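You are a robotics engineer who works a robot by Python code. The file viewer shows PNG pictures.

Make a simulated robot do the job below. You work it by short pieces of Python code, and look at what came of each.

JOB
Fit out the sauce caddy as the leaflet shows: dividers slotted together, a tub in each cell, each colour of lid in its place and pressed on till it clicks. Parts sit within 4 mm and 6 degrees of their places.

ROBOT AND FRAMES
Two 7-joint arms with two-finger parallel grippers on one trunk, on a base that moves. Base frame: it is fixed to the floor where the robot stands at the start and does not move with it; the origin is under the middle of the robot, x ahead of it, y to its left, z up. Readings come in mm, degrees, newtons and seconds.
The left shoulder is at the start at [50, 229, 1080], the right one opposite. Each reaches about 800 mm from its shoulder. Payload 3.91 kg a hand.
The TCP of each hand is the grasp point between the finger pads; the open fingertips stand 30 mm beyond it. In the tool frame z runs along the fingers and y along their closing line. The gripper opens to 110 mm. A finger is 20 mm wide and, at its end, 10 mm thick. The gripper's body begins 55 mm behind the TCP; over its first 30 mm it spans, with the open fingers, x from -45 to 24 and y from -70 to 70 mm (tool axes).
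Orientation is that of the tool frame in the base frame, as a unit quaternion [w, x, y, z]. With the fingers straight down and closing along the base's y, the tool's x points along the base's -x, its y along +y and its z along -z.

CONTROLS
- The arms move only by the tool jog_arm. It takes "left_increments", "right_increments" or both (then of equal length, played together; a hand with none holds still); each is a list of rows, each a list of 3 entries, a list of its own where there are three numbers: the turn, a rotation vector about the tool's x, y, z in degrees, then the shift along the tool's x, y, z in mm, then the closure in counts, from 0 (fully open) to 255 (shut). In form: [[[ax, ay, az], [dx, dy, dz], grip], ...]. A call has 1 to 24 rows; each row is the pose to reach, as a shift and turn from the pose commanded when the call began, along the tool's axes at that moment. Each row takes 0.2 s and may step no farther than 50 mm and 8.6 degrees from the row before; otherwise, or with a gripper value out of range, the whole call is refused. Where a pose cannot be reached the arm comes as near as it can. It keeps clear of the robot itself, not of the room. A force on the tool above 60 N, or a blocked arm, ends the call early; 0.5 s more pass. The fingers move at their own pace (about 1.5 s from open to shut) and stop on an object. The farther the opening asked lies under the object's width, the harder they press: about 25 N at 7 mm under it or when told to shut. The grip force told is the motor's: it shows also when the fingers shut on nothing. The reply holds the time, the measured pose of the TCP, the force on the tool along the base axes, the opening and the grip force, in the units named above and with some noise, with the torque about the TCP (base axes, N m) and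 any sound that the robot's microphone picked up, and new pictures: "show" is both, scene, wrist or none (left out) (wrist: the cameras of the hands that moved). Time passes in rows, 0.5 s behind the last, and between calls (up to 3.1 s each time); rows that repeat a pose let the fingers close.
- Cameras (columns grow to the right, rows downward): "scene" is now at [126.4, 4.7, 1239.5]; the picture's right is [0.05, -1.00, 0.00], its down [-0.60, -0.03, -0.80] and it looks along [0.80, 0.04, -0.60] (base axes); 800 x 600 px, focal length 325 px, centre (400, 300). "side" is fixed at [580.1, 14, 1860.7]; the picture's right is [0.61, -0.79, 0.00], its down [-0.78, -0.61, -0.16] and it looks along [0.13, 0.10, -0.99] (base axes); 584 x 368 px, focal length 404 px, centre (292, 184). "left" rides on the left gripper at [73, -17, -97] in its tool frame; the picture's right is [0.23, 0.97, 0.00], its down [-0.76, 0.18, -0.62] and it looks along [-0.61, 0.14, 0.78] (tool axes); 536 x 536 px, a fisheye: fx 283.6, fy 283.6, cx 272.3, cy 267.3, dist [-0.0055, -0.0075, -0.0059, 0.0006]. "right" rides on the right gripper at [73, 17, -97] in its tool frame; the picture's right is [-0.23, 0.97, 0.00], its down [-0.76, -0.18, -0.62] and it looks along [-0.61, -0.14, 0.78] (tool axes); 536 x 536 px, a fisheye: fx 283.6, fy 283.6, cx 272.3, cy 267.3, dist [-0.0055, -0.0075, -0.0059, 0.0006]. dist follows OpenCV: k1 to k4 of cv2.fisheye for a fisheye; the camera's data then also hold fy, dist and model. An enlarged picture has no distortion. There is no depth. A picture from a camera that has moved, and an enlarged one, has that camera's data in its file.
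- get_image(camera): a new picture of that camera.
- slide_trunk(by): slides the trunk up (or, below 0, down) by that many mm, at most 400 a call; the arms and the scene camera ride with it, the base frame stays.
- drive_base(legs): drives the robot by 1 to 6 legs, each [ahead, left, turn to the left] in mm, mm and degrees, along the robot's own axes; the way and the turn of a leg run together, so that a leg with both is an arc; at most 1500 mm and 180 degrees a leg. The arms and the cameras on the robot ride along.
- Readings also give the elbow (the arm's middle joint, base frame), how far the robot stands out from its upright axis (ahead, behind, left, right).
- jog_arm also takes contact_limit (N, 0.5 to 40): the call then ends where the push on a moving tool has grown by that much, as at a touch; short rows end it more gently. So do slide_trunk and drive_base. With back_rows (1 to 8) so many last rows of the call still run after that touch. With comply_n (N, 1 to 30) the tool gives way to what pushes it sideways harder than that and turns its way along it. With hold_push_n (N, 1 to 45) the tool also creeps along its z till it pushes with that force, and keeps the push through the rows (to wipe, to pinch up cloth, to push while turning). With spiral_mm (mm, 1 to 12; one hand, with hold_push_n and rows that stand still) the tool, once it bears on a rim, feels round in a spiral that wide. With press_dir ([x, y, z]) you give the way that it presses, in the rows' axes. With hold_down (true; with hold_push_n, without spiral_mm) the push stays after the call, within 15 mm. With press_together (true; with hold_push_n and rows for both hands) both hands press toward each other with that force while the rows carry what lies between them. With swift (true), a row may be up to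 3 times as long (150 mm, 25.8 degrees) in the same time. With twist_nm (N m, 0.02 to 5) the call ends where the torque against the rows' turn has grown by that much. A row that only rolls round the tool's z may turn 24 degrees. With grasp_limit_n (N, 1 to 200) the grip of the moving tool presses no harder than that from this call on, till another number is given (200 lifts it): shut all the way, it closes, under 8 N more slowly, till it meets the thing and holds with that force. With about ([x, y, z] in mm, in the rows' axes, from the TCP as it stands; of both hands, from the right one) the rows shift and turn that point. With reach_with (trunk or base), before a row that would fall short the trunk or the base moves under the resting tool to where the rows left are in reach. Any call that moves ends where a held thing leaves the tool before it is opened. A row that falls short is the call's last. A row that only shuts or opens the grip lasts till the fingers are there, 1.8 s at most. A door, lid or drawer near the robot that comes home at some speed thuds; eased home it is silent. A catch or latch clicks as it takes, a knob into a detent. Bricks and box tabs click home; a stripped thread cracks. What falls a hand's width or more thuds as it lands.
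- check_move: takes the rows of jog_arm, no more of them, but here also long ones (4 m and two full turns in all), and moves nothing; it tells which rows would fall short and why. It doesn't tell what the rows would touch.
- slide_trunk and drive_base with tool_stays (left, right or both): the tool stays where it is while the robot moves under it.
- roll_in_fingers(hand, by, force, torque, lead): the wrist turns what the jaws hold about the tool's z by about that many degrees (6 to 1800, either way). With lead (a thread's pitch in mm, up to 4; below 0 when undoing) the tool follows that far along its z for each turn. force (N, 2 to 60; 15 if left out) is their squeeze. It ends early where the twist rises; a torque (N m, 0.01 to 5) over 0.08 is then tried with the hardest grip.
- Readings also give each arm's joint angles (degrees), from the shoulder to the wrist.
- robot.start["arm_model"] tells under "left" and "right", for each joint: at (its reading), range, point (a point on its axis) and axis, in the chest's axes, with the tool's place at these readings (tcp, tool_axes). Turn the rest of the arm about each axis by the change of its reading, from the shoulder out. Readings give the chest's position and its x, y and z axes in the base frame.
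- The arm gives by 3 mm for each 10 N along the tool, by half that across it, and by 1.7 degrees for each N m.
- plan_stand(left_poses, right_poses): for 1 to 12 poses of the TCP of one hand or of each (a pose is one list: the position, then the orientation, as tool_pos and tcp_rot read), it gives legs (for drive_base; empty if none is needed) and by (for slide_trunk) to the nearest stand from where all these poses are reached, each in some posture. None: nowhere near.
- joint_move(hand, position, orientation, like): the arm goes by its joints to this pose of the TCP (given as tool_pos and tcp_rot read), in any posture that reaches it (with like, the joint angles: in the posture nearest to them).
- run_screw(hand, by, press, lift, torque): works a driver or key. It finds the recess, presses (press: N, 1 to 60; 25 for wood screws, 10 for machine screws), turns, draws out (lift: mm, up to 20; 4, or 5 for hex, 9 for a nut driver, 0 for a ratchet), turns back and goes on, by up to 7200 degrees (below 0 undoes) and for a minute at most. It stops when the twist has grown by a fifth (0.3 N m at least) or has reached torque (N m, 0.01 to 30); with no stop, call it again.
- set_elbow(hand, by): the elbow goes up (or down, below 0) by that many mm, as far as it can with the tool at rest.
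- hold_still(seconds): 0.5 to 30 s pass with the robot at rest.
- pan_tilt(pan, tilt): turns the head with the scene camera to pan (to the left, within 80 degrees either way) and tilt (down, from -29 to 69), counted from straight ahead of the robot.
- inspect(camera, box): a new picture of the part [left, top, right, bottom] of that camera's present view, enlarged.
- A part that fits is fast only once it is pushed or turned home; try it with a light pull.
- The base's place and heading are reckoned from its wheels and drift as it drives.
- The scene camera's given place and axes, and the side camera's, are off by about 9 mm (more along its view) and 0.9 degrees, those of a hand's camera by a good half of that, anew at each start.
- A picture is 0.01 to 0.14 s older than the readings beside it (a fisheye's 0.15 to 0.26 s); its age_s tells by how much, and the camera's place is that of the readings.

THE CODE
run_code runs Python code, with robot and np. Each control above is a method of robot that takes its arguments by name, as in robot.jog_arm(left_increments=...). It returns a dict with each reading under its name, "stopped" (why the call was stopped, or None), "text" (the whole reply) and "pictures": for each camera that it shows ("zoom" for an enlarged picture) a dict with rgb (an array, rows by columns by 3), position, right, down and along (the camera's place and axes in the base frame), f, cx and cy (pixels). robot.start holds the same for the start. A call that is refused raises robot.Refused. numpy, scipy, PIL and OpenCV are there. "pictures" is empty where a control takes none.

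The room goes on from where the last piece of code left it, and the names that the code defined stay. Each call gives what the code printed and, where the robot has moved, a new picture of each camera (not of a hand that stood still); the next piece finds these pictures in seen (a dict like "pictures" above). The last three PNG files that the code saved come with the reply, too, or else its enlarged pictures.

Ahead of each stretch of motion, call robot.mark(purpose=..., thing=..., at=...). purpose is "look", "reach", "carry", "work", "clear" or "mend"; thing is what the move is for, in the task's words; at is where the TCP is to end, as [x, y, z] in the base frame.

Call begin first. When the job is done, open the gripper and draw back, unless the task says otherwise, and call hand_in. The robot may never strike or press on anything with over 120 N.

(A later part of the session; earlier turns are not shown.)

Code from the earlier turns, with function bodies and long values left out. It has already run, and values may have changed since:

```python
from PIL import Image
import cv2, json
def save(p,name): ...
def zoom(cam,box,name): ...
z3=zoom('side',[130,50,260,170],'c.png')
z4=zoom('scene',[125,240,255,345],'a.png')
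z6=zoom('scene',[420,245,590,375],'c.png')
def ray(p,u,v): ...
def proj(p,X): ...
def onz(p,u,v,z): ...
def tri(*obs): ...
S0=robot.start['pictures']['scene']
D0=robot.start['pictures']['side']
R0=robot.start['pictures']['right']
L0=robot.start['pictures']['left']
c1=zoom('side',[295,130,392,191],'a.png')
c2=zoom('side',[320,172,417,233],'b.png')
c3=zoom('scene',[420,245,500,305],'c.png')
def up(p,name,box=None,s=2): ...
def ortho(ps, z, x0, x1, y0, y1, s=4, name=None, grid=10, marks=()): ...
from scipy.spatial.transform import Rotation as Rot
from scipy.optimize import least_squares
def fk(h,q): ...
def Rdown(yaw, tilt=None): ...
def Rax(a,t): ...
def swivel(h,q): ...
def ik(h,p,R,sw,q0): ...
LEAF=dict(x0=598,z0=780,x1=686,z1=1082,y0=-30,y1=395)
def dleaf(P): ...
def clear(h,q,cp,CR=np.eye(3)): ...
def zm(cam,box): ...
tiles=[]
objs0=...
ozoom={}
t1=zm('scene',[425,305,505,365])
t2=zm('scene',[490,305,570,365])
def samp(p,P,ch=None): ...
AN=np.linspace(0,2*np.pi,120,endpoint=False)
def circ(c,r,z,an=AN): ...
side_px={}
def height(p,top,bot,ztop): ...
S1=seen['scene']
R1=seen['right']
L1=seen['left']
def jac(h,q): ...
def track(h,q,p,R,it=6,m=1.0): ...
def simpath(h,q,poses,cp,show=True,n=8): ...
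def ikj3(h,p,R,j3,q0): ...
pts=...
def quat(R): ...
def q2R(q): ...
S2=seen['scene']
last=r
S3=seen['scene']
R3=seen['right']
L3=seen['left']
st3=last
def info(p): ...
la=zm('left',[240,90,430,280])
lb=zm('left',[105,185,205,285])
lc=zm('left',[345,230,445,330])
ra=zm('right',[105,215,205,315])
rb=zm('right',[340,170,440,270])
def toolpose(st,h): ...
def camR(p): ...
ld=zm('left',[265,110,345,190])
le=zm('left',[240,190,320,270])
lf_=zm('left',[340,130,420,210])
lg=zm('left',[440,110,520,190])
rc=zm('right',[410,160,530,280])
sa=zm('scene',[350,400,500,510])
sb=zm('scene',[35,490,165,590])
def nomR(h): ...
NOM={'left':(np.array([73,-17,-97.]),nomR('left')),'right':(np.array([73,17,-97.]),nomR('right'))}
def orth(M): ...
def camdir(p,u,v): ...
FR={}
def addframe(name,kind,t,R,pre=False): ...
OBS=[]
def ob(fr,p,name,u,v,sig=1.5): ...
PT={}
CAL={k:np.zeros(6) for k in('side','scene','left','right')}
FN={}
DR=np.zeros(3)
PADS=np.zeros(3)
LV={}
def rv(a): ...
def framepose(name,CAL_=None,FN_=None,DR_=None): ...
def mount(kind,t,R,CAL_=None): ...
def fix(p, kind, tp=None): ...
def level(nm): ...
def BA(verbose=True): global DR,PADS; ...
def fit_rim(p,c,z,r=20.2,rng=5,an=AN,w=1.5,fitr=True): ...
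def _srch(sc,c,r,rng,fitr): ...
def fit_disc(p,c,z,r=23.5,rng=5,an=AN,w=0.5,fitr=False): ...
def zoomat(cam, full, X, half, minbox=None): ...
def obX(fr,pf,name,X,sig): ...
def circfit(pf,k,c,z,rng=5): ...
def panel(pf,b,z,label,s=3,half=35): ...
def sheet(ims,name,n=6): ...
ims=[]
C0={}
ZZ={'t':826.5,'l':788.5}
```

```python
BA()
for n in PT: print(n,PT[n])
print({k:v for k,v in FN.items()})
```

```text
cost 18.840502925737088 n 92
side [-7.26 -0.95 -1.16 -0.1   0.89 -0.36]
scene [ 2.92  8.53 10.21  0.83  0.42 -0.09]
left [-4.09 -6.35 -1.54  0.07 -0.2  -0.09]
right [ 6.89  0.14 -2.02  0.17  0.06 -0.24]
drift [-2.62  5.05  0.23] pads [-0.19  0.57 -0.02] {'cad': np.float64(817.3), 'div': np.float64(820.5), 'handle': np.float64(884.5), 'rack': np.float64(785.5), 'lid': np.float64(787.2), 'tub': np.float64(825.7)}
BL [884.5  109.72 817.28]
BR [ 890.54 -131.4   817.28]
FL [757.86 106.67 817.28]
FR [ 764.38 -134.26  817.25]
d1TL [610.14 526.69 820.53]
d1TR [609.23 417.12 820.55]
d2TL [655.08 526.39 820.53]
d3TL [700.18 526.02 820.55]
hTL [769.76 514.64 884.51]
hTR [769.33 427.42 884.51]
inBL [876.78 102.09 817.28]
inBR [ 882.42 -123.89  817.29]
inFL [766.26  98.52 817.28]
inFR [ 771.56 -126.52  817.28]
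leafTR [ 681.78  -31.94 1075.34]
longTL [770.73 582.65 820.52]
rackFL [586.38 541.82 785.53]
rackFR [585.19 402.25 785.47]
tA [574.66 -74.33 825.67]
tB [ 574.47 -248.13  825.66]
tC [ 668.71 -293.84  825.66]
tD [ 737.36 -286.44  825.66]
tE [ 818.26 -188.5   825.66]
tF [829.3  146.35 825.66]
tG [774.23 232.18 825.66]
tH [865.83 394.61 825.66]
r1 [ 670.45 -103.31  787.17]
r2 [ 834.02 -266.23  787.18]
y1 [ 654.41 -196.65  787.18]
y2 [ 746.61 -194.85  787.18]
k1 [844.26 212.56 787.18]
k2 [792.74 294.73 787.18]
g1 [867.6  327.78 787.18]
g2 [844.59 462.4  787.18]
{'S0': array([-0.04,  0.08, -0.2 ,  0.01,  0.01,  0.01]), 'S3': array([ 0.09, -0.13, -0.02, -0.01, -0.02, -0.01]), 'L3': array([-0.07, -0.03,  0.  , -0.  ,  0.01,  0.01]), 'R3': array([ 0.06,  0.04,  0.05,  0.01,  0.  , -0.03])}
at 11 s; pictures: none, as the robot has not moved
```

```python
from scipy.spatial.transform import Slerp
from scipy.ndimage import gaussian_filter1d
LEAF.update(x0=600,z0=778,x1=688,z1=1078,y0=-34,y1=388)
CMD={h:toolpose(last,h) for h in('left','right')};GRIP={'left':0,'right':0};LOG=[]
def g_(mm): return int(round(np.clip(255*(1-mm/110.),0,255)))
def plan(h,wps,v=36,n=None,smooth=12,w=6.5):
    # wps: (pos, R or None, opening in mm or None); a smooth path with eased ends, cut into rows
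    P=[CMD[h][0]];Rs=[CMD[h][1]];G=[GRIP[h]]
    for p,R,g in wps:
        P.append(np.array(p,float));Rs.append(Rs[-1] if R is None else R);G.append(G[-1] if g is None else g_(g))
    L=[0]
    for i in range(1,len(P)):
        a=np.degrees(Rot.from_matrix(Rs[i]@Rs[i-1].T).magnitude());L.append(L[-1]+max(np.linalg.norm(P[i]-P[i-1]),a*v/w,0.01))
    L=np.array(L);N=max(int(L[-1]),20);s=np.linspace(0,L[-1],N+1);P=np.array(P)
    X=np.stack([np.interp(s,L,P[:,k]) for k in range(3)],1);Q=Slerp(L,Rot.from_matrix(Rs))(s).as_quat()
    for i in range(1,len(Q)):
        if Q[i]@Q[i-1]<0:Q[i]*=-1
    if smooth and len(P)>2:
        sg=smooth*N/L[-1];m=min(int(4*sg)+1,N)
        def sm(A): B=np.vstack([2*A[0]-A[m:0:-1],A,2*A[-1]-A[-2:-m-2:-1]]);return gaussian_filter1d(B,sg,axis=0)[m:-m]
        X=sm(X);Q=sm(Q)
    if n is None: n=int(np.ceil(L[-1]/v))+2
    n=min(n,24);t=np.linspace(0,1,401);r0=min(.45,1.6/n);r1=min(.5,2.6/n)
    vel=np.minimum(1,np.minimum(t/r0,(1-t)/r1));c=np.cumsum(vel);c=(c-c[0])/(c[-1]-c[0]);si=np.interp(np.arange(1,n+1)/n,t,c)*L[-1]
    out=[]
    for x in si:
        p=np.array([np.interp(x,s,X[:,k]) for k in range(3)]);q=np.array([np.interp(x,s,Q[:,k]) for k in range(4)])
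        out.append((p,Rot.from_quat(q/np.linalg.norm(q)).as_matrix(),G[min(np.searchsorted(L,x-1e-9),len(G)-1)]))
    out[-1]=(P[-1],Rs[-1],G[-1]);return out
def torows(h,seq):
    t,R=CMD[h];return [[np.degrees(Rot.from_matrix(R.T@Ri).as_rotvec()).round(3).tolist(),(R.T@(p-t)).round(2).tolist(),int(g)] for p,Ri,g in seq]
def chest(): return np.array(last['chest position']),orth(np.array(last['chest axes']).T)
def predict(h,seq,q=None,show=True):
    cp,CR=chest();q=np.array(last[h+'_joint angles'] if q is None else q);cs=[];es=[]
    for p,R,g in seq:
        q,e=track(h,q,CR.T@(p-cp),CR.T@R);cs.append(clear(h,q,cp,CR));es.append(e)
    if show: print('predict: clear',np.round(cs).astype(int).tolist(),'err %.1f'%max(es),'q',q.round(),'sw %.0f'%swivel(h,q))
    return q,min(cs),max(es)
def brief(h,r):
    t,R=toolpose(r,h);cp,CR=chest();q=r[h+'_joint angles']
    print(h,'t',r['t'],'pos',t,'off',t-CMD[h][0],'rot off',np.degrees(Rot.from_matrix(R@CMD[h][1].T).as_rotvec()),'F',r[h+'_wrist_force'],'T',r[h+'_wrist_torque'],'gap',r[h+'_finger_gap'],r[h+'_finger_force'])
    print('   q',q,'sw %.0f clr %.0f'%(swivel(h,q),clear(h,q,cp,CR)),'chest',cp,'stopped:',r['stopped'])
    known=('t:','left_','right_','trunk travel','robot x','stands out','chest ','head pan')
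    for l in r['text'].split('\n'):
        if not l.startswith(known) or 'mean' in l: print('   >',l)
def run(h,seq,resync=False,**kw):
    global last
    r=robot.jog_arm(**{h+'_increments':torows(h,seq)},**kw);last=r;LOG.append((h,r))
    CMD[h]=(seq[-1][0].copy(),seq[-1][1].copy());GRIP[h]=seq[-1][2];brief(h,r)
    if r['stopped'] or resync: CMD[h]=toolpose(r,h)
    return r
def still(h,n,gap=None): return [(CMD[h][0],CMD[h][1],GRIP[h] if gap is None else g_(gap))]*n
def shot(h):
    return fix(robot.get_image(camera=h)['pictures'][h],h,toolpose(last,h))
d1=(PT['d1TL']+PT['d1TR'])/2
robot.mark(purpose='reach',thing='first cross divider',at=[float(d1[0]),float(d1[1]),832.5])
seq=plan('left',[((d1[0],d1[1],860),Rdown(89.5),24)],n=6);predict('left',seq)
r=run('left',seq)
```

```text
predict: clear [43, 42, 42, 43, 44, 45] err 0.0 q [ 100.   92. -146.  110.   70.  -48.  -64.] sw 31
left t 12.5 pos [608.8 472.  860.8] off [-0.88  0.09  0.8 ] rot off [ 0.16 -0.    0.01] F [-0.8, -0.3, 0.3] T [0.02, -0.03, 0.01] gap 24.4 0.0
   q [88.5, 92.3, -134.6, 110.3, 70.0, -47.6, -64.4] sw 32 clr 45 chest [ 352.8   11.  1274. ] stopped: None
   > left joints allow a turn about the tool's z of: [100.0, -230.0]
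at 13 s; pictures: scene, left, side
```

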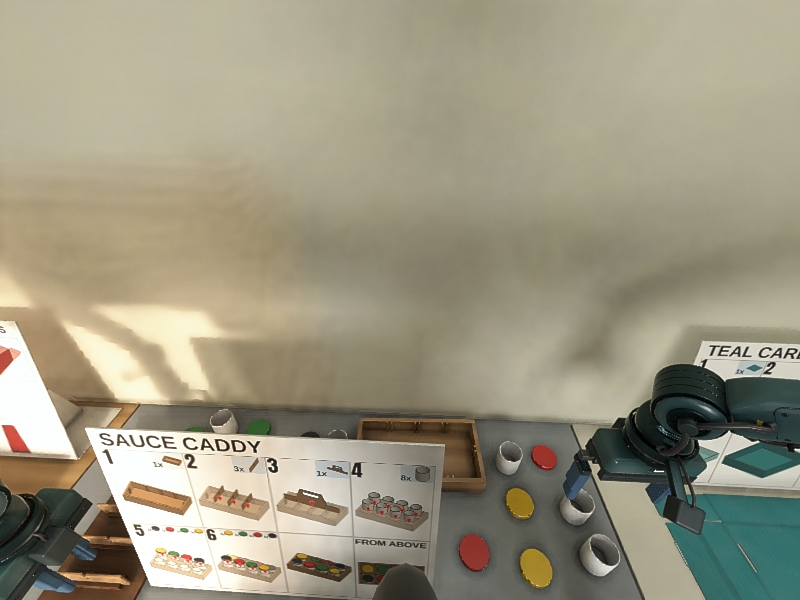

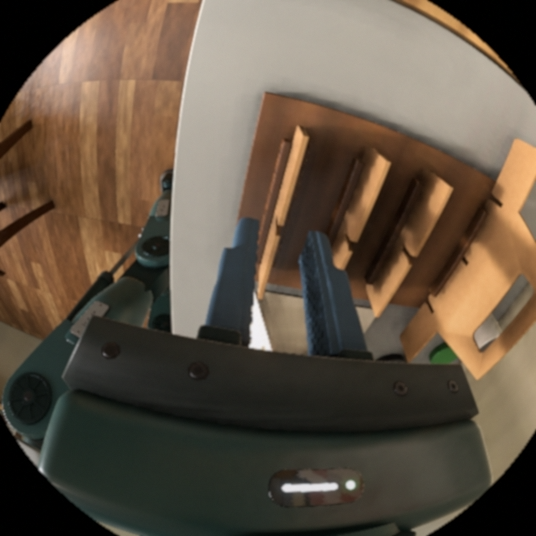

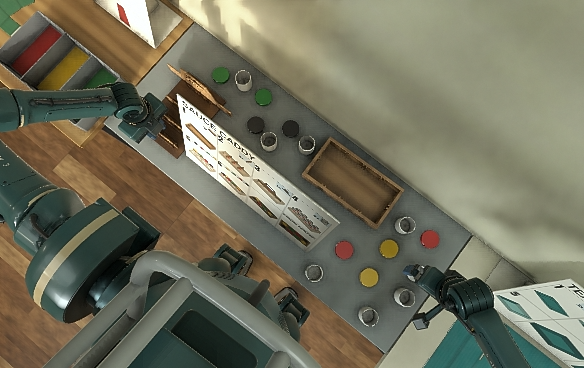

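```python
def over(pf,pts=(),segs=(),col=(255,0,255),r=4):
    im=pf['rgb'].copy()
    for P in pts:
        u,v=proj(pf,P)[0]-.5
        if abs(u)<5000 and abs(v)<5000: cv2.circle(im,(int(u*16),int(v*16)),r*16,col,1,cv2.LINE_AA,4)
    for A,B in segs:
        uv=proj(pf,np.array(A)+np.linspace(0,1,30)[:,None]*(np.array(B)-np.array(A)))-.5
        for u,v in uv:
            if abs(u)<5000 and abs(v)<5000: cv2.circle(im,(int(u*16),int(v*16)),12,(0,255,255),-1,cv2.LINE_AA,4)
    return im
addframe('L4','left',*toolpose(last,'left'));t,R=toolpose(last,'left')
tips=[t+R@np.array([x,y*(last['left_finger_gap']/2+PADS[1]),30]) for x in(10,-10) for y in(1,-1)]
m1=fix(zm('left',[260,105,350,195]),'left','L4');m2=fix(zm('left',[232,210,332,310]),'left','L4');m3=fix(zm('left',[370,130,460,220]),'left','L4');m4=fix(zm('left',[325,235,415,325]),'left','L4')
PP=list(PT.values())+tips
sheet([over(m,PP) for m in (m1,m3,m2,m4)],'a.png',2)
```

```text
at 13 s; pictures: a.png
```

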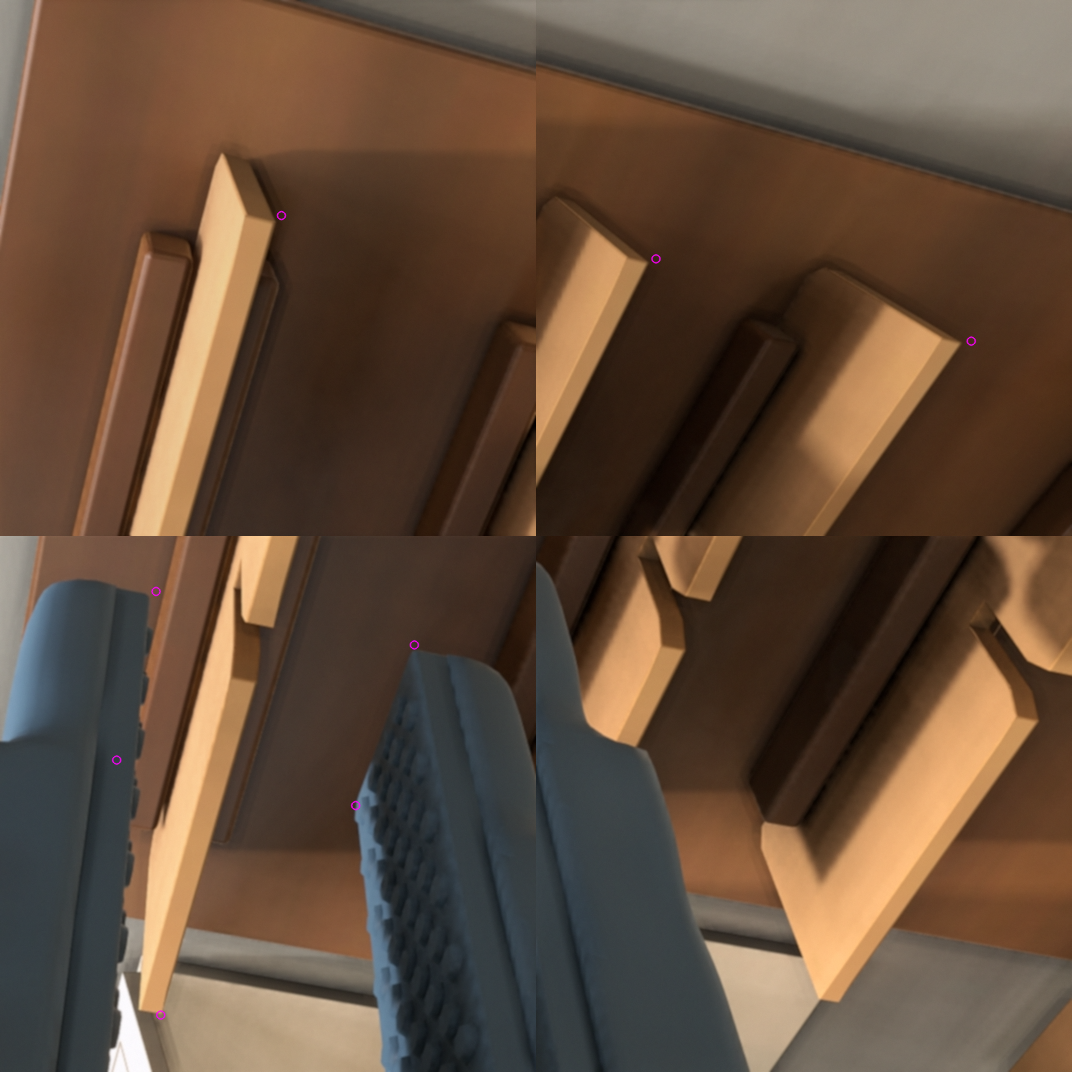

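```python
def cmp(h,st,p):
    t,R=toolpose(st,h);cp=np.array(st['chest position']);CR=orth(np.array(st['chest axes']).T);f,Rf,_,_=fk(h,st[h+'_joint angles']);f=CR@f+cp
    Rc=orth(camR(p))@NOM[h][1].T
    print(h,'read',t,'fk-read',f-t,'cam-read',p['position']-Rc@NOM[h][0]-t,'in tool',R.T@(p['position']-t)-NOM[h][0],'rot cam-read',np.degrees(Rot.from_matrix(Rc@R.T).as_rotvec()),'fk',np.degrees(Rot.from_matrix(CR@Rf@R.T).as_rotvec()))
cmp('left',robot.start,L0);cmp('left',st3,L3);cmp('left',last,seen['left']);cmp('right',robot.start,R0);cmp('right',st3,R3);cmp('right',last,robot.get_image(camera='right')['pictures']['right'])
print(last['right_tool_pos'],st3['right_tool_pos'],robot.get_image(camera='right')['pictures']['right']['position'],R3['position'])
print(seen['scene']['position'],S3['position'],S2['position'],S1['position'],S0['position'])
print(L1['position'],R1['position'])
for m,nm,u,v in [(m1,'d1TL',261,217),(m3,'d2TL',638-536,261),(m3,'d3TL',952-536,341),(m2,'d1TR',149,1011-536),(m4,'d3TR',830-536,1001-536)]: ob('L4',m,nm,u,v)
ob('L3',lc,'d3TR',85.5,211.5)
BA();print(FN);print([PT[n] for n in('d1TL','d1TR','d3TL','d3TR')])
```

```text
left read [ 522.5  282.1 1036. ] fk-read [ 0.31 -0.58  0.22] cam-read [-1.15 -0.26  2.46] in tool [ 1.23 -0.05 -2.43] rot cam-read [-0.06 -0.04 -0.08] fk [-0.1   0.02 -0.23]
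left read [601.4 477.2 929. ] fk-read [-1.51 -0.33  0.85] cam-read [-1.84 -0.73  1.57] in tool [-0.87 -1.98 -1.64] rot cam-read [ 0.07 -0.04  0.05] fk [ 0.03 -0.02  0.07]
left read [608.8 472.  860.8] fk-read [-0.12  1.27  1.19] cam-read [-0.25  0.64  3.04] in tool [ 0.74 -0.13 -2.99] rot cam-read [-0.06  0.08  0.01] fk [ 0.06  0.06 -0.  ]
right read [ 330.6 -120.2 1055.5] fk-read [ 0.22 -1.9   0.46] cam-read [ 1.66 -2.13  0.79] in tool [-1.67 -2.14 -0.8 ] rot cam-read [ 0.02  0.   -0.02] fk [ 0.02  0.04 -0.02]
right read [ 711.4 -290.5  939.9] fk-read [0.27 0.24 0.72] cam-read [ 0.75  0.78 -0.16] in tool [-0.63  0.81  0.24] rot cam-read [-0.01 -0.07 -0.01] fk [ 0.03 -0.12 -0.04]
right read [ 711.7 -290.4  940. ] fk-read [0.2  0.14 0.45] cam-read [ 0.76  0.68 -0.15] in tool [-0.63  0.71  0.24] rot cam-read [-0.01 -0.07 -0.01] fk [ 0.03 -0.13 -0.04]
[711.7, -290.4, 940.0] [711.4, -290.5, 939.9] [ 639.6 -272.4 1036.9] [ 639.3 -272.4 1036.8]
[ 479.1   15.5 1433.1] [ 478.9   15.5 1433.2] [ 126.4    4.6 1433.3] [ 126.5    4.7 1432.2] [ 126.4    4.7 1239.5]
[ 450.1  265.3 1328.5] [ 259.9 -105.  1347.5]
cost 23.136194606446722 n 98
side [-7.1  -1.36 -0.71 -0.15  0.87 -0.41]
scene [ 3.    8.81 10.17  0.82  0.39 -0.14]
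left [-3.51 -6.36 -1.78  0.06 -0.39 -0.17]
right [ 6.93  0.22 -2.08  0.2   0.06 -0.3 ]
drift [-2.63  4.68  0.24] pads [-0.17  0.6  -0.02] {'cad': np.float64(817.2), 'div': np.float64(820.1), 'handle': np.float64(884.0), 'rack': np.float64(785.2), 'lid': np.float64(787.1), 'tub': np.float64(825.6)}
{'S0': array([-0.04,  0.07, -0.16,  0.01,  0.01,  0.01]), 'S3': array([ 0.09, -0.13, -0.07, -0.01, -0.02, -0.01]), 'L3': array([-0.68, -0.29, -0.31, -0.02,  0.03,  0.03]), 'R3': array([ 0.01,  0.  , -0.  ,  0.01,  0.01, -0.02]), 'L4': array([ 0.65,  0.29,  0.38,  0.01, -0.  , -0.02])}
[array([609.25, 526.41, 820.08]), array([608.4 , 416.76, 820.1 ]), array([699.19, 525.71, 820.1 ]), array([698.42, 416.01, 820.1 ])]
at 13 s; pictures: none, as the robot has not moved
```

```python
t4,R4=framepose('L4');d1=(PT['d1TL']+PT['d1TR'])/2
tg=CMD['left'][0]+(d1+[0,0,12]-t4);print(tg)
robot.mark(purpose='reach',thing='first cross divider',at=tg.tolist())
seq=plan('left',[(tg,Rdown(89.55),None)],n=4)
seq+=[(tg,Rdown(89.55),255)]
r=run('left',seq)
g1=fix(zm('left',[215,130,375,340]),'left',toolpose(last,'left'));save(g1,'a.png')
Dc=fix(D0,'side','side');print([onz(Dc,u,v,777.3) for u,v in [(193,22),(472,237)]])
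```

```text
[609.06 471.2  830.91]
left t 14.3 pos [607.8 472.1 832.4] off [-1.26  0.9   1.49] rot off [ 0.24  0.08 -0.04] F [0.3, -0.7, -0.8] T [0.0, 0.03, 0.01] gap 2.4 24.5
   q [84.2, 86.4, -137.1, 106.2, 69.0, -40.3, -60.5] sw 39 clr 45 chest [ 352.7   11.  1274. ] stopped: None
   > left joints allow a turn about the tool's z of: [110.0, -230.0]
[array([920.4 , 632.27, 777.3 ]), array([ 910.54, -353.44,  777.3 ])]
at 14 s; pictures: scene, left, side, a.png
```

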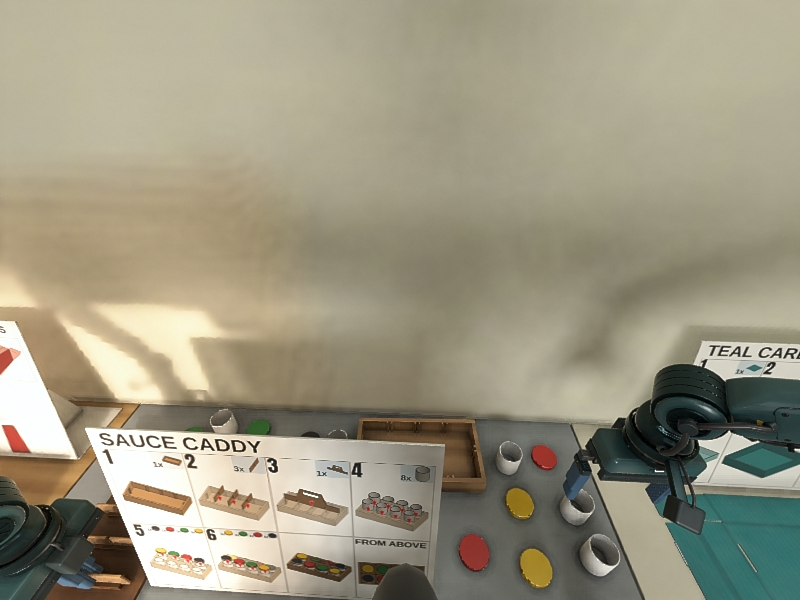

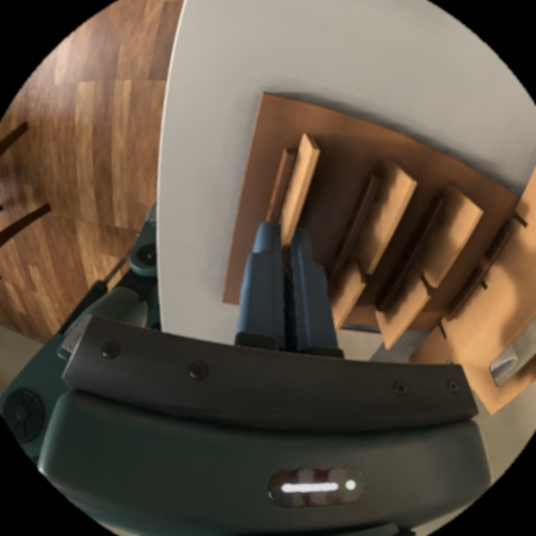

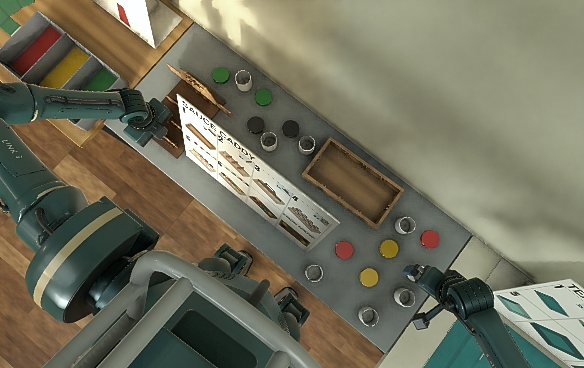

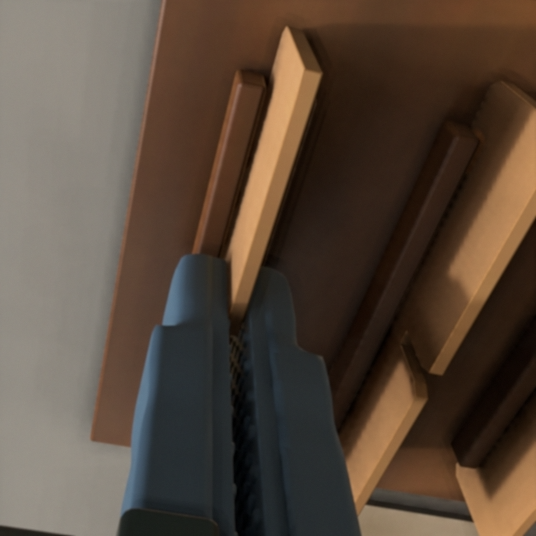

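```python
p0=CMD['left'][0].copy()
robot.mark(purpose='carry',thing='first cross divider',at=[825,-69,880])
seq=plan('left',[(p0+[0,0,45],None,None),((650,480,955),None,None),((790,485,962),Rdown(95),None),((828,410,960),Rdown(120),None),((828,300,950),Rdown(150),None)],v=36)
print(len(seq));q,c,e=predict('left',seq)
print(robot.check_move(left_increments=torows('left',seq))['text'])
if c>20 and e<1: r=run('left',seq)
```

```text
19
predict: clear [46, 43, 47, 50, 48, 49, 47, 48, 56, 58, 72, 67, 68, 65, 49, 42, 40, 38, 38] err 0.0 q [  94.   50. -121.   93.   91.  -62.   12.] sw 22
every row is in reach
left t 18.6 pos [827.2 301.4 950.2] off [-0.8  1.4  0.2] rot off [-0.22  0.06 -0.13] F [1.1, 0.0, 0.5] T [0.04, -0.03, 0.0] gap 2.3 25.3
   q [87.2, 52.1, -110.7, 93.2, 86.9, -67.1, 12.1] sw 15 clr 37 chest [ 353.    11.1 1275.6] stopped: None
   > left joints allow a turn about the tool's z of: [180.0, -160.0]
at 19 s; pictures: scene, left, side
```

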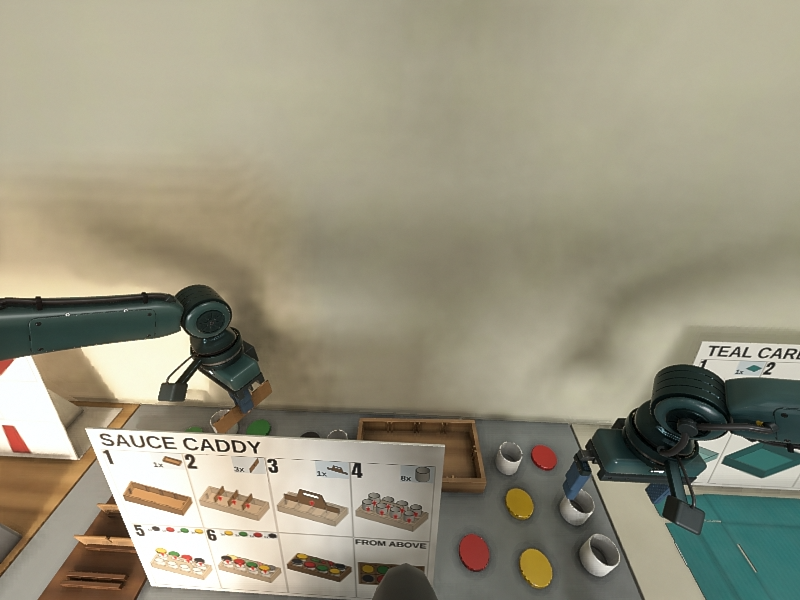

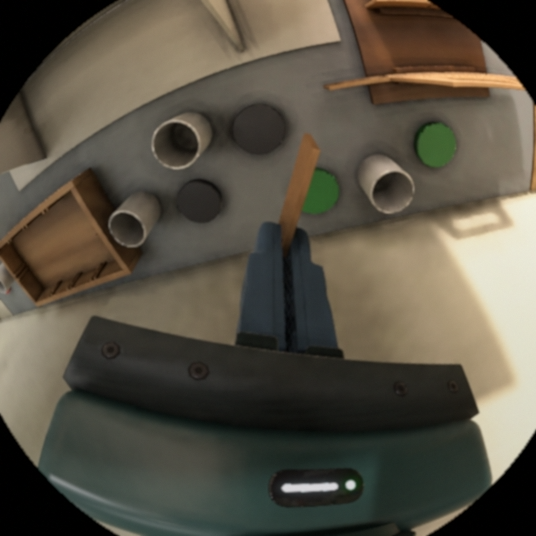

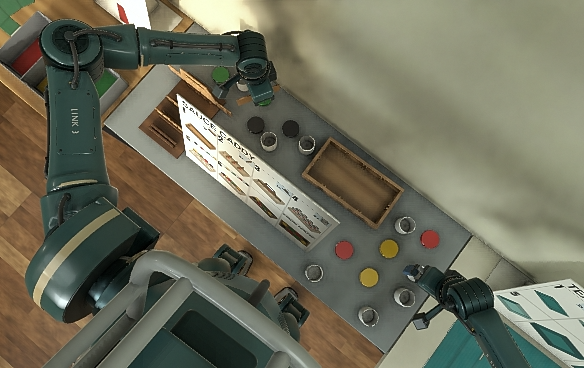

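```python
def newframe(name,h):
    p=robot.get_image(camera=h)['pictures'][h];t,R=toolpose(last,h)
    Rc=orth(camR(p))@NOM[h][1].T;tc=p['position']-Rc@(NOM[h][0]+CAMOFF[h])
    Rm=Rot.from_matrix([R,Rc]).mean().as_matrix()
    addframe(name,h,(t+tc)/2,Rm);return p
CAMOFF={'left':np.array([.3,-.5,-2.]),'right':np.array([-1.,-.5,-.3])}
cmp('left',last,seen['left'])
for fr,st,p,h in (('L3',st3,L3,'left'),('R3',st3,R3,'right')):
    t,R=toolpose(st,h);Rc=orth(camR(p))@NOM[h][1].T;addframe(fr,h,(t+p['position']-Rc@(NOM[h][0]+CAMOFF[h]))/2,R)
FR['L4']=('left',FR['L4'][1]+[0,.2,.5],FR['L4'][2],False)
L5=newframe('L5','left');ims=[]
for k in ['tF','tG','tH','k1','k2','g2']:
    z=PT[k][2];pf=fix(zoomat('left',fix(L5,'left','L5'),PT[k],30),'left','L5');b,s=circfit(pf,k,PT[k],z,6)
    print(k,b,b[:2]-PT[k][:2],round(s,1));ims.append(panel(pf,b,z,k));obX('L5',pf,k,[b[0],b[1],z],0.25)
sheet(ims,'a.png')
n1=fix(zm('left',[50,155,150,255]),'left','L5');n2=fix(zm('left',[70,215,170,315]),'left','L5');n3=fix(zm('left',[270,120,350,200]),'left','L5');n4=fix(zm('left',[305,40,405,140]),'left','L5')
sheet([over(m,PT.values()) for m in (n1,n2,n3,n4)],'b.png',2)
```

```text
left read [827.2 301.4 950.2] fk-read [-0.13 -0.47  1.14] cam-read [-0.7  -0.96  1.17] in tool [ 0.43 -1.31 -0.91] rot cam-read [-0.02 -0.2  -0.01] fk [ 0.05 -0.09  0.02]
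tF [827.9  144.99  20.2 ] [-0.7  -1.23] 15.3
tG [772.78 230.87  20.12] [-0.7  -1.07] 12.7
tH [864.28 393.94  20.28] [-0.53 -0.37] 11.7
k1 [842.74 211.51  23.5 ] [-0.7  -0.87] 5.4
k2 [791.26 293.38  23.5 ] [-0.62 -1.07] 5.0
g2 [842.71 462.39  23.5 ] [-0.79  0.37] 4.9
at 19 s; pictures: a.png, b.png
```

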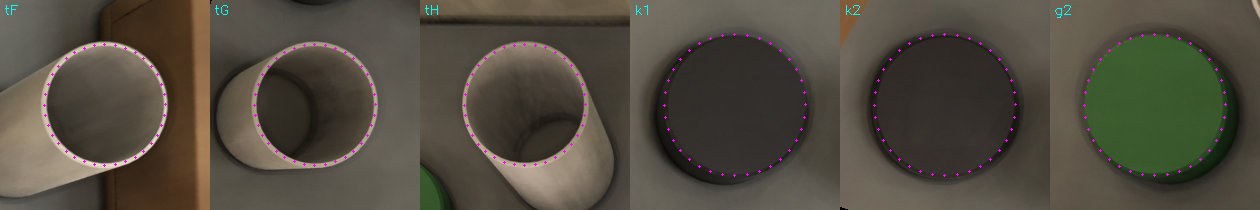

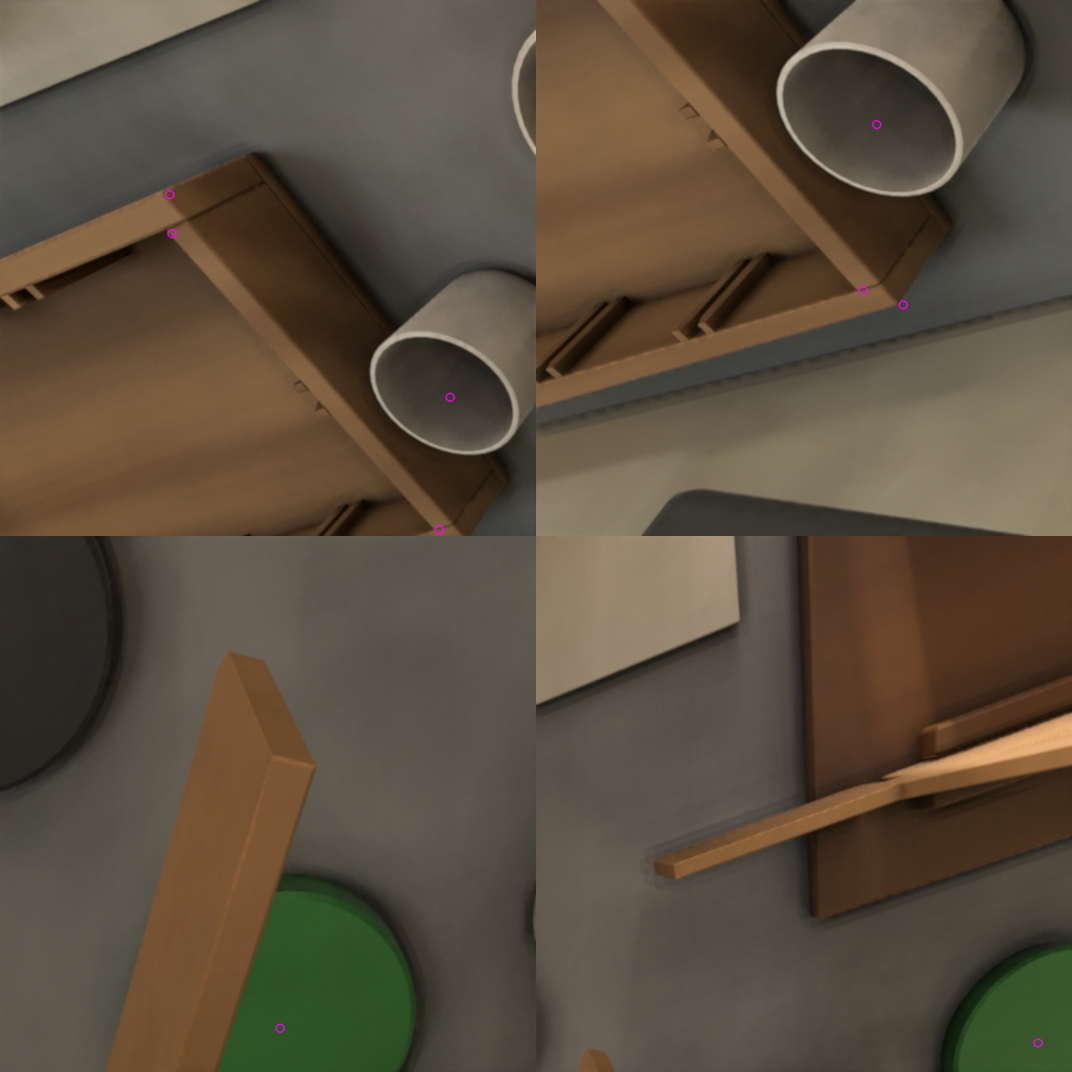

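```python
for m,nm,u,v in [(n1,'FL',164,193),(n1,'inFL',165,231),(n2,'inBL',322,290),(n2,'BL',361,304),(n4,'longTR',138.5,334.5)]: ob('L5',m,nm,u,v)
ob('side',z3,'longTR',404,198,2)
import inspect as _i
def BA(verbose=True):
    global DR,PADS
    names=sorted({o[1] for o in OBS if isinstance(o[1],str)});frs=[f for f in FR if f!='side'];lv=sorted({level(n) for n in names}-{None})
    z0={'cad':817,'tub':826,'lid':787,'div':820,'rack':785,'handle':884}
    for n in names:
        if n not in PT:
            A=np.zeros((3,3));b=np.zeros(3)
            for o in OBS:
                if o[1]==n:
                    t,R=mount(FR[o[0]][0],*framepose(o[0]));d=R@o[2];M=np.eye(3)-np.outer(d,d);A+=M;b+=M@t
            if level(n): A[2,2]+=1;b[2]+=LV.get(level(n),z0[level(n)])
            PT[n]=np.linalg.solve(A,b)
    ks=list(CAL)
    x0=np.concatenate([CAL[k] for k in ks]+[FN.get(f,np.zeros(6)) for f in frs]+[DR,PADS]+[[LV.get(l,z0[l]) for l in lv]]+[PT[n] for n in names])
    def un(x):
        i=0;C={};F={};P={}
        for k in ks: C[k]=x[i:i+6];i+=6
        for f in frs: F[f]=x[i:i+6];i+=6
        D=x[i:i+3];Pd=x[i+3:i+6];i+=6;L=dict(zip(lv,x[i:i+len(lv)]));i+=len(lv)
        for n in names: P[n]=x[i:i+3];i+=3
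        return C,F,D,Pd,L,P
    Dd=np.array([o[2] for o in OBS]);Sg=np.array([o[3] for o in OBS])[:,None]
    def res(x,parts=False):
        C,F,D,Pd,L,P=un(x);fp={f:framepose(f,C,F,D) for f in FR};cp_={f:mount(FR[f][0],*fp[f],C) for f in FR};X=[]
        for fr,n,d,s in OBS:
            if isinstance(n,str): X.append(P[n])
            else: t,R=fp[n[0]];X.append(t+R@np.array([n[1]+np.sign(n[1])*Pd[0],n[2]+np.sign(n[2])*Pd[1],n[3]+Pd[2]]))
        T=np.array([cp_[o[0]][0] for o in OBS]);RR=np.array([cp_[o[0]][1] for o in OBS])
        e=np.einsum('nij,ni->nj',RR,np.array(X)-T);e=(e/np.linalg.norm(e,axis=1)[:,None]-Dd)/Sg
        if parts: return e
        r=list(e.ravel())
        for k in ks: r+=list(C[k]/np.array({'side':[12]*3+[1.]*3,'scene':[7]*3+[.7]*3}.get(k,[4]*3+[.4]*3)))
        for f in frs: r+=list(F[f]/np.array(([.7]*3+[.1]*3) if FR[f][0] in NOM else ([1.]*3+[.08]*3)))
        r+=list(D/np.array([8,8,.6]))+list(Pd/np.array([.5,.5,.3]))
        r+=[(P[n][2]-L[level(n)])/0.15 for n in names if level(n)]
        return np.array(r)
    s=least_squares(res,x0,loss='soft_l1',f_scale=2,x_scale='jac',max_nfev=15)
    C,F,DR,PADS,L,P=un(s.x);CAL.update(C);FN.update(F);LV.update(L);PT.update(P)
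    if verbose:
        print('cost',round(s.cost,1),'n',len(OBS));[print(k,CAL[k]) for k in CAL];print('drift',DR,'pads',PADS,{k:round(float(v),1) for k,v in LV.items()})
        for o,e in zip(OBS,res(s.x,True)):
            if np.linalg.norm(e)>2.5: print('  big',o[0],o[1],np.linalg.norm(e).round(1))
        for f in list(FN)[-5:]: print(f,FN[f])
BA()
def caddy():
    L=(PT['inBL']+PT['inFL']+PT['BL']+PT['FL'])/4;Rr=(PT['inBR']+PT['inFR']+PT['BR']+PT['FR'])/4;c=(L+Rr)/2;a=np.degrees(np.arctan2(-(L-Rr)[0],(L-Rr)[1]))
    return c,a
CC,CA=caddy();print(CC,CA,np.linalg.norm(PT['inBL']-PT['inBR']),np.linalg.norm(PT['inFL']-PT['inFR']),np.linalg.norm(PT['inBL']-PT['inFL']),np.linalg.norm(PT['inBR']-PT['inFR']),PT['longTL'],PT['longTR'])
def cad(x,y,z=None): 
    p=CC+rv([0,0,CA])@np.array([x,y,0.]);p[2]=CC[2] if z is None else z;return p
def intool(p,h,u,v,axis,val):
    q=fix(p,h,(np.zeros(3),np.eye(3)));o,d=ray(q,u,v);return o+d*(val-o[axis])/d[axis]
for u,v in [(273,219),(316,229)]: print('top',intool(n3,'left',u,v,2,12.5))
for u,v in [(229,115),(265,124)]: print('low',intool(n3,'left',u,v,2,44.5))
cp,CR=chest()
for j3 in (-115,-125,-135,-142):
    q,e=ikj3('left',CR.T@(CMD['left'][0]-cp),CR.T@CMD['left'][1],j3,last['left_joint angles']);print(j3,q.round(),swivel('left',q).round(),(fk('left',q)[2][3]+cp).round())
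    seq=plan('left',[((832,150,920),Rdown(175),None),(cad(0,-57,890),Rdown(180+CA),None),(cad(0,-57,830),None,None)]);predict('left',seq,q)
```

```text
cost 25.3 n 110
side [-5.78 -1.31  0.4  -0.17  0.79 -0.42]
scene [ 3.3   8.97 10.4   0.81  0.37 -0.15]
left [-3.52 -6.5  -1.54  0.01 -0.38 -0.17]
right [ 6.63  0.24 -2.11  0.2   0.15 -0.28]
drift [-2.18  4.88  0.27] pads [-0.18  0.56 -0.02] {'cad': 817.9, 'div': 820.3, 'handle': 884.2, 'rack': 785.5, 'lid': 788.1, 'tub': 826.4}
S3 [ 0.08 -0.14 -0.24  0.01 -0.01 -0.01]
L3 [-0.38 -0.06 -0.04 -0.01  0.01  0.05]
R3 [-0.07 -0.03  0.21  0.02  0.01 -0.03]
L4 [ 0.32 -0.13  0.21  0.01  0.01 -0.02]
L5 [ 0.11  0.24 -0.28 -0.02 -0.01 -0.  ]
[823.02 -12.23 817.94] 1.5193076605904468 225.42377331628745 224.5711706585417 110.32808287024056 110.5683336428514 [769.07 581.89 820.29] [767.17 358.17 820.31]
top [54.85 -1.27 12.5 ]
top [54.9   1.67 12.5 ]
low [54.69 -1.16 44.5 ]
low [54.72  1.91 44.5 ]
-115 [  90.   51. -115.   93.   89.  -65.   12.] 18.0 [ 612.  469. 1267.]
predict: clear [38, 39, 41, 43, 46, 48, 48, 48, 49, 49, 54, 45, 25, 11, 6] err 0.0 q [  68.  -12. -112.   44.   87.  -63.   63.] sw 8
-125 [  97.   48. -125.   93.   93.  -60.   12.] 25.0 [ 621.  461. 1289.]
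predict: clear [38, 39, 41, 43, 46, 48, 48, 48, 49, 49, 54, 53, 33, 19, 14] err 0.0 q [  71.  -14. -120.   44.   95.  -60.   63.] sw 17
-135 [ 103.   45. -135.   93.   99.  -54.   12.] 33.0 [ 630.  449. 1313.]
predict: clear [38, 39, 41, 43, 46, 48, 48, 48, 49, 49, 54, 59, 39, 25, 20] err 0.0 q [  74.  -16. -128.   44.  104.  -56.   62.] sw 26
-142 [ 107.   42. -142.   93.  104.  -50.   10.] 39.0 [ 637.  437. 1330.]
predict: clear [38, 39, 41, 43, 46, 48, 48, 48, 49, 49, 54, 62, 43, 29, 24] err 0.0 q [  76.  -17. -134.   44.  111.  -54.   61.] sw 34
at 19 s; pictures: none, as the robot has not moved
```

```python
print(last['left_elbow'])
r=robot.set_elbow(hand='left',by=70);last=r;brief('left',r);print(r['left_elbow'])
seq=plan('left',[((834,170,925),Rdown(172),None),(cad(0,-20,893),Rdown(180+CA),None),(cad(0,-57,877),None,None)],v=34);q,c,e=predict('left',seq)
```

```text
[609.2, 470.6, 1261.1]
left t 19.8 pos [826.8 302.1 950.4] off [-1.2  2.1  0.4] rot off [-0.22  0.06 -0.13] F [-0.3, 1.0, -0.1] T [0.01, 0.0, 0.06] gap 2.3 25.4
   q [105.3, 43.4, -139.1, 93.1, 101.9, -51.5, 10.7] sw 36 clr 36 chest [ 351.7   12.1 1275.4] stopped: None
[632.2, 442.9, 1321.2]
predict: clear [38, 40, 42, 44, 47, 47, 48, 48, 48, 48, 49, 58, 58, 55] err 0.0 q [  83.  -14. -129.   53.  109.  -56.   65.] sw 32
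at 20 s; pictures: scene, side
```

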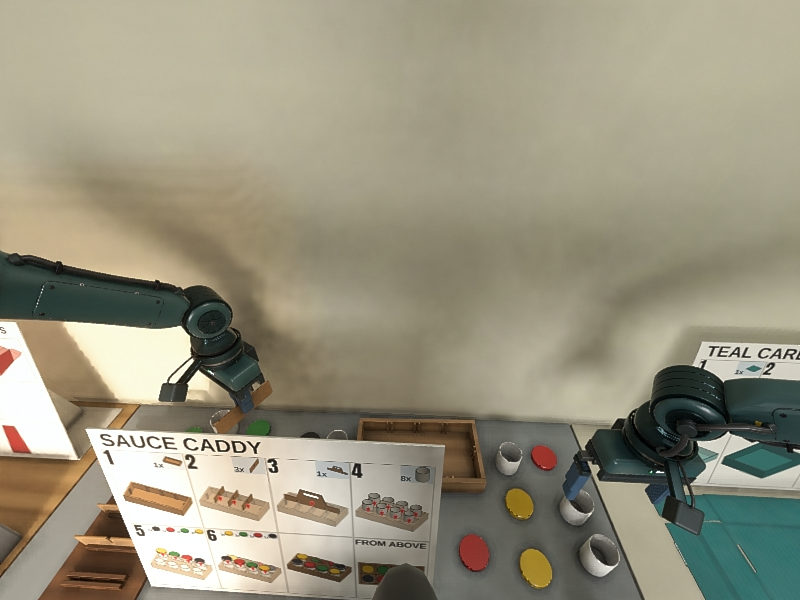

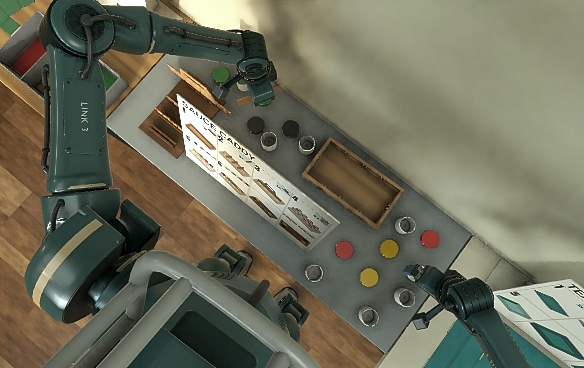

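```python
r=run('left',seq)
def ribpts():
    P=[]
    for gy in(-57,0,57):
        for sx in(-1,1):
            for dy in(-1,1): P.append(cad(sx*51.3,gy+dy*3.3))
    return P
L6=newframe('L6','left')
o1=fix(zm('left',[255,105,355,205]),'left','L6');save(o1,'a.png')
```

```text
left t 23.0 pos [821.9 -68.5 877.4] off [-2.63  0.71  0.4 ] rot off [ 0.23 -0.11  0.08] F [0.3, -0.5, -0.1] T [-0.03, 0.0, -0.01] gap 2.3 25.1
   q [77.9, -10.0, -117.1, 54.4, 94.3, -63.0, 68.1] sw 17 clr 45 chest [ 351.6   12.2 1274.9] stopped: None
   > left joints allow a turn about the tool's z of: [240.0, -100.0]
at 23 s; pictures: scene, left, side, a.png
```

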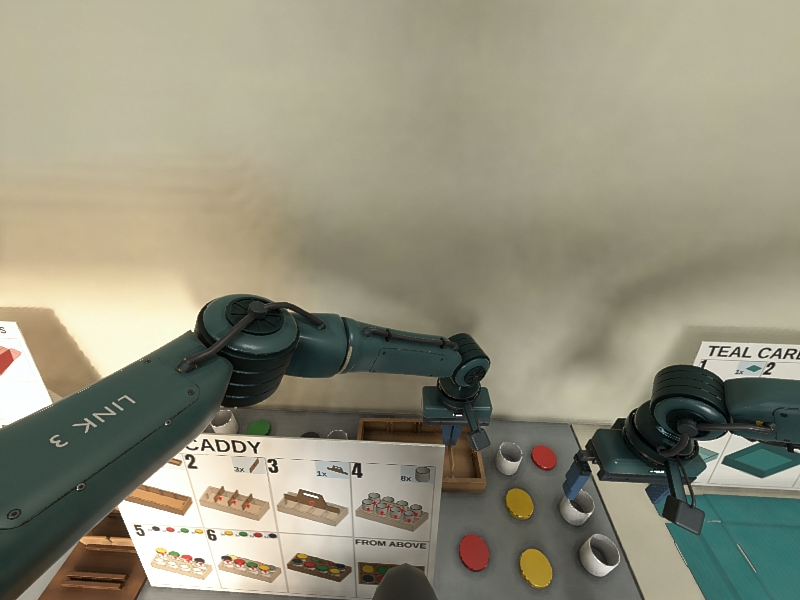

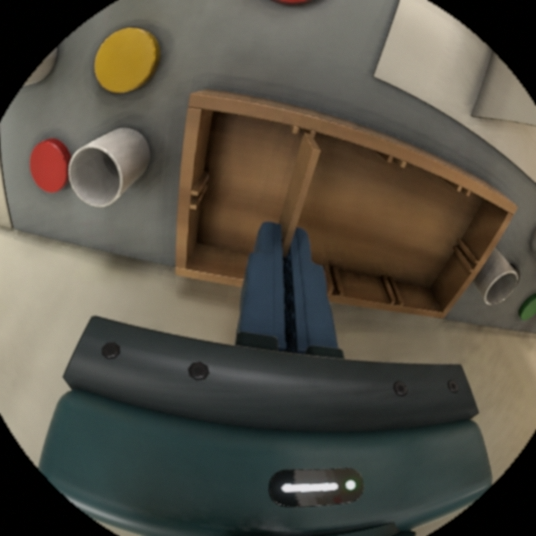

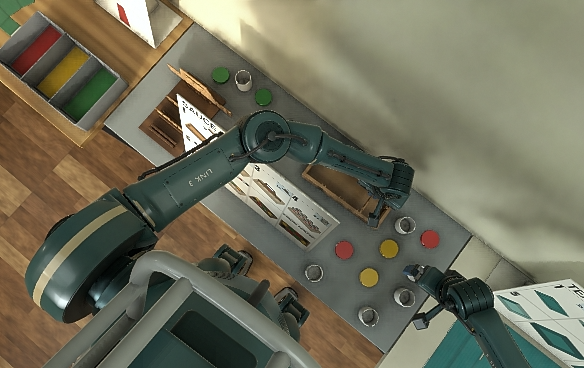

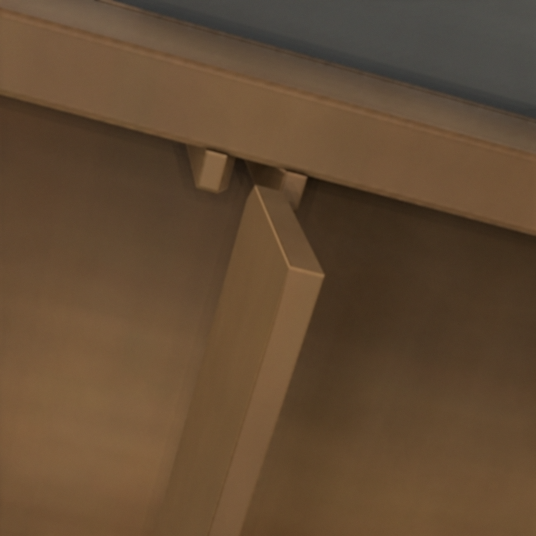

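```python
def orthoc(ps,z,x0,x1,y0,y1,s=6):
    # in the caddy's own axes: up=+x, left=+y
    W=int((y1-y0)*s);H=int((x1-x0)*s);yy=y1-(np.arange(W)+.5)/s;xx=x1-(np.arange(H)+.5)/s
    Y,X=np.meshgrid(yy,xx);P=np.stack([X.ravel(),Y.ravel(),np.zeros(X.size)],1)@rv([0,0,CA]).T+[CC[0],CC[1],z]
    out=np.zeros((H,W,3),np.uint8)
    for p in ps:
        uv=proj(p,P).astype(np.float32).reshape(H,W,2)-0.5;im=cv2.remap(p['rgb'],uv[...,0],uv[...,1],cv2.INTER_CUBIC);h,w=p['rgb'].shape[:2]
        m=(uv[...,0]>1)&(uv[...,0]<w-2)&(uv[...,1]>1)&(uv[...,1]<h-2)&(((P-p['position'])@p['along']).reshape(H,W)>0);out[m]=im[m]
    return out
def dots(im,x1,y1,s,pts,col=(0,255,255),r=1.2):
    for x,y in pts: cv2.circle(im,(int(((y1-y)*s-.5)*16),int(((x1-x)*s-.5)*16)),int(r*16),col,-1,cv2.LINE_AA,4)
def rim():
    P=[]
    for hx,hy in((55.2,112.5),(63.2,120.5)):
        P+=[(sx*hx,y) for sx in(-1,1) for y in np.linspace(-hy,hy,25)]+[(x,sy*hy) for sy in(-1,1) for x in np.linspace(-hx,hx,13)]
    P+=[(sx*x,g) for sx in(-1,1) for x in(51,53) for g in(-57,0,57)]+[(0,sy*y) for sy in(-1,1) for y in(108,110)]
    return P
def gain(im,g=1.5): return np.clip(im.astype(float)*g,0,255).astype(np.uint8)
def cadviews(h,fr,full):
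    F=fix(full,h,fr);out=[F]
    for x in(-50,50):
        for y in(100,35,-35,-100):
            X=cad(x,y);u,v=proj(F,X)[0]
            if 20<u<516 and 20<v<400: out.append(fix(zoomat(h,F,X,34),h,fr))
    return out
V6=cadviews('left','L6',L6)
im=gain(orthoc(V6,CC[2],-72,72,-130,130,5));dots(im,72,130,5,rim());Image.fromarray(im).save('a.png')
```

```text
at 23 s; pictures: a.png
```

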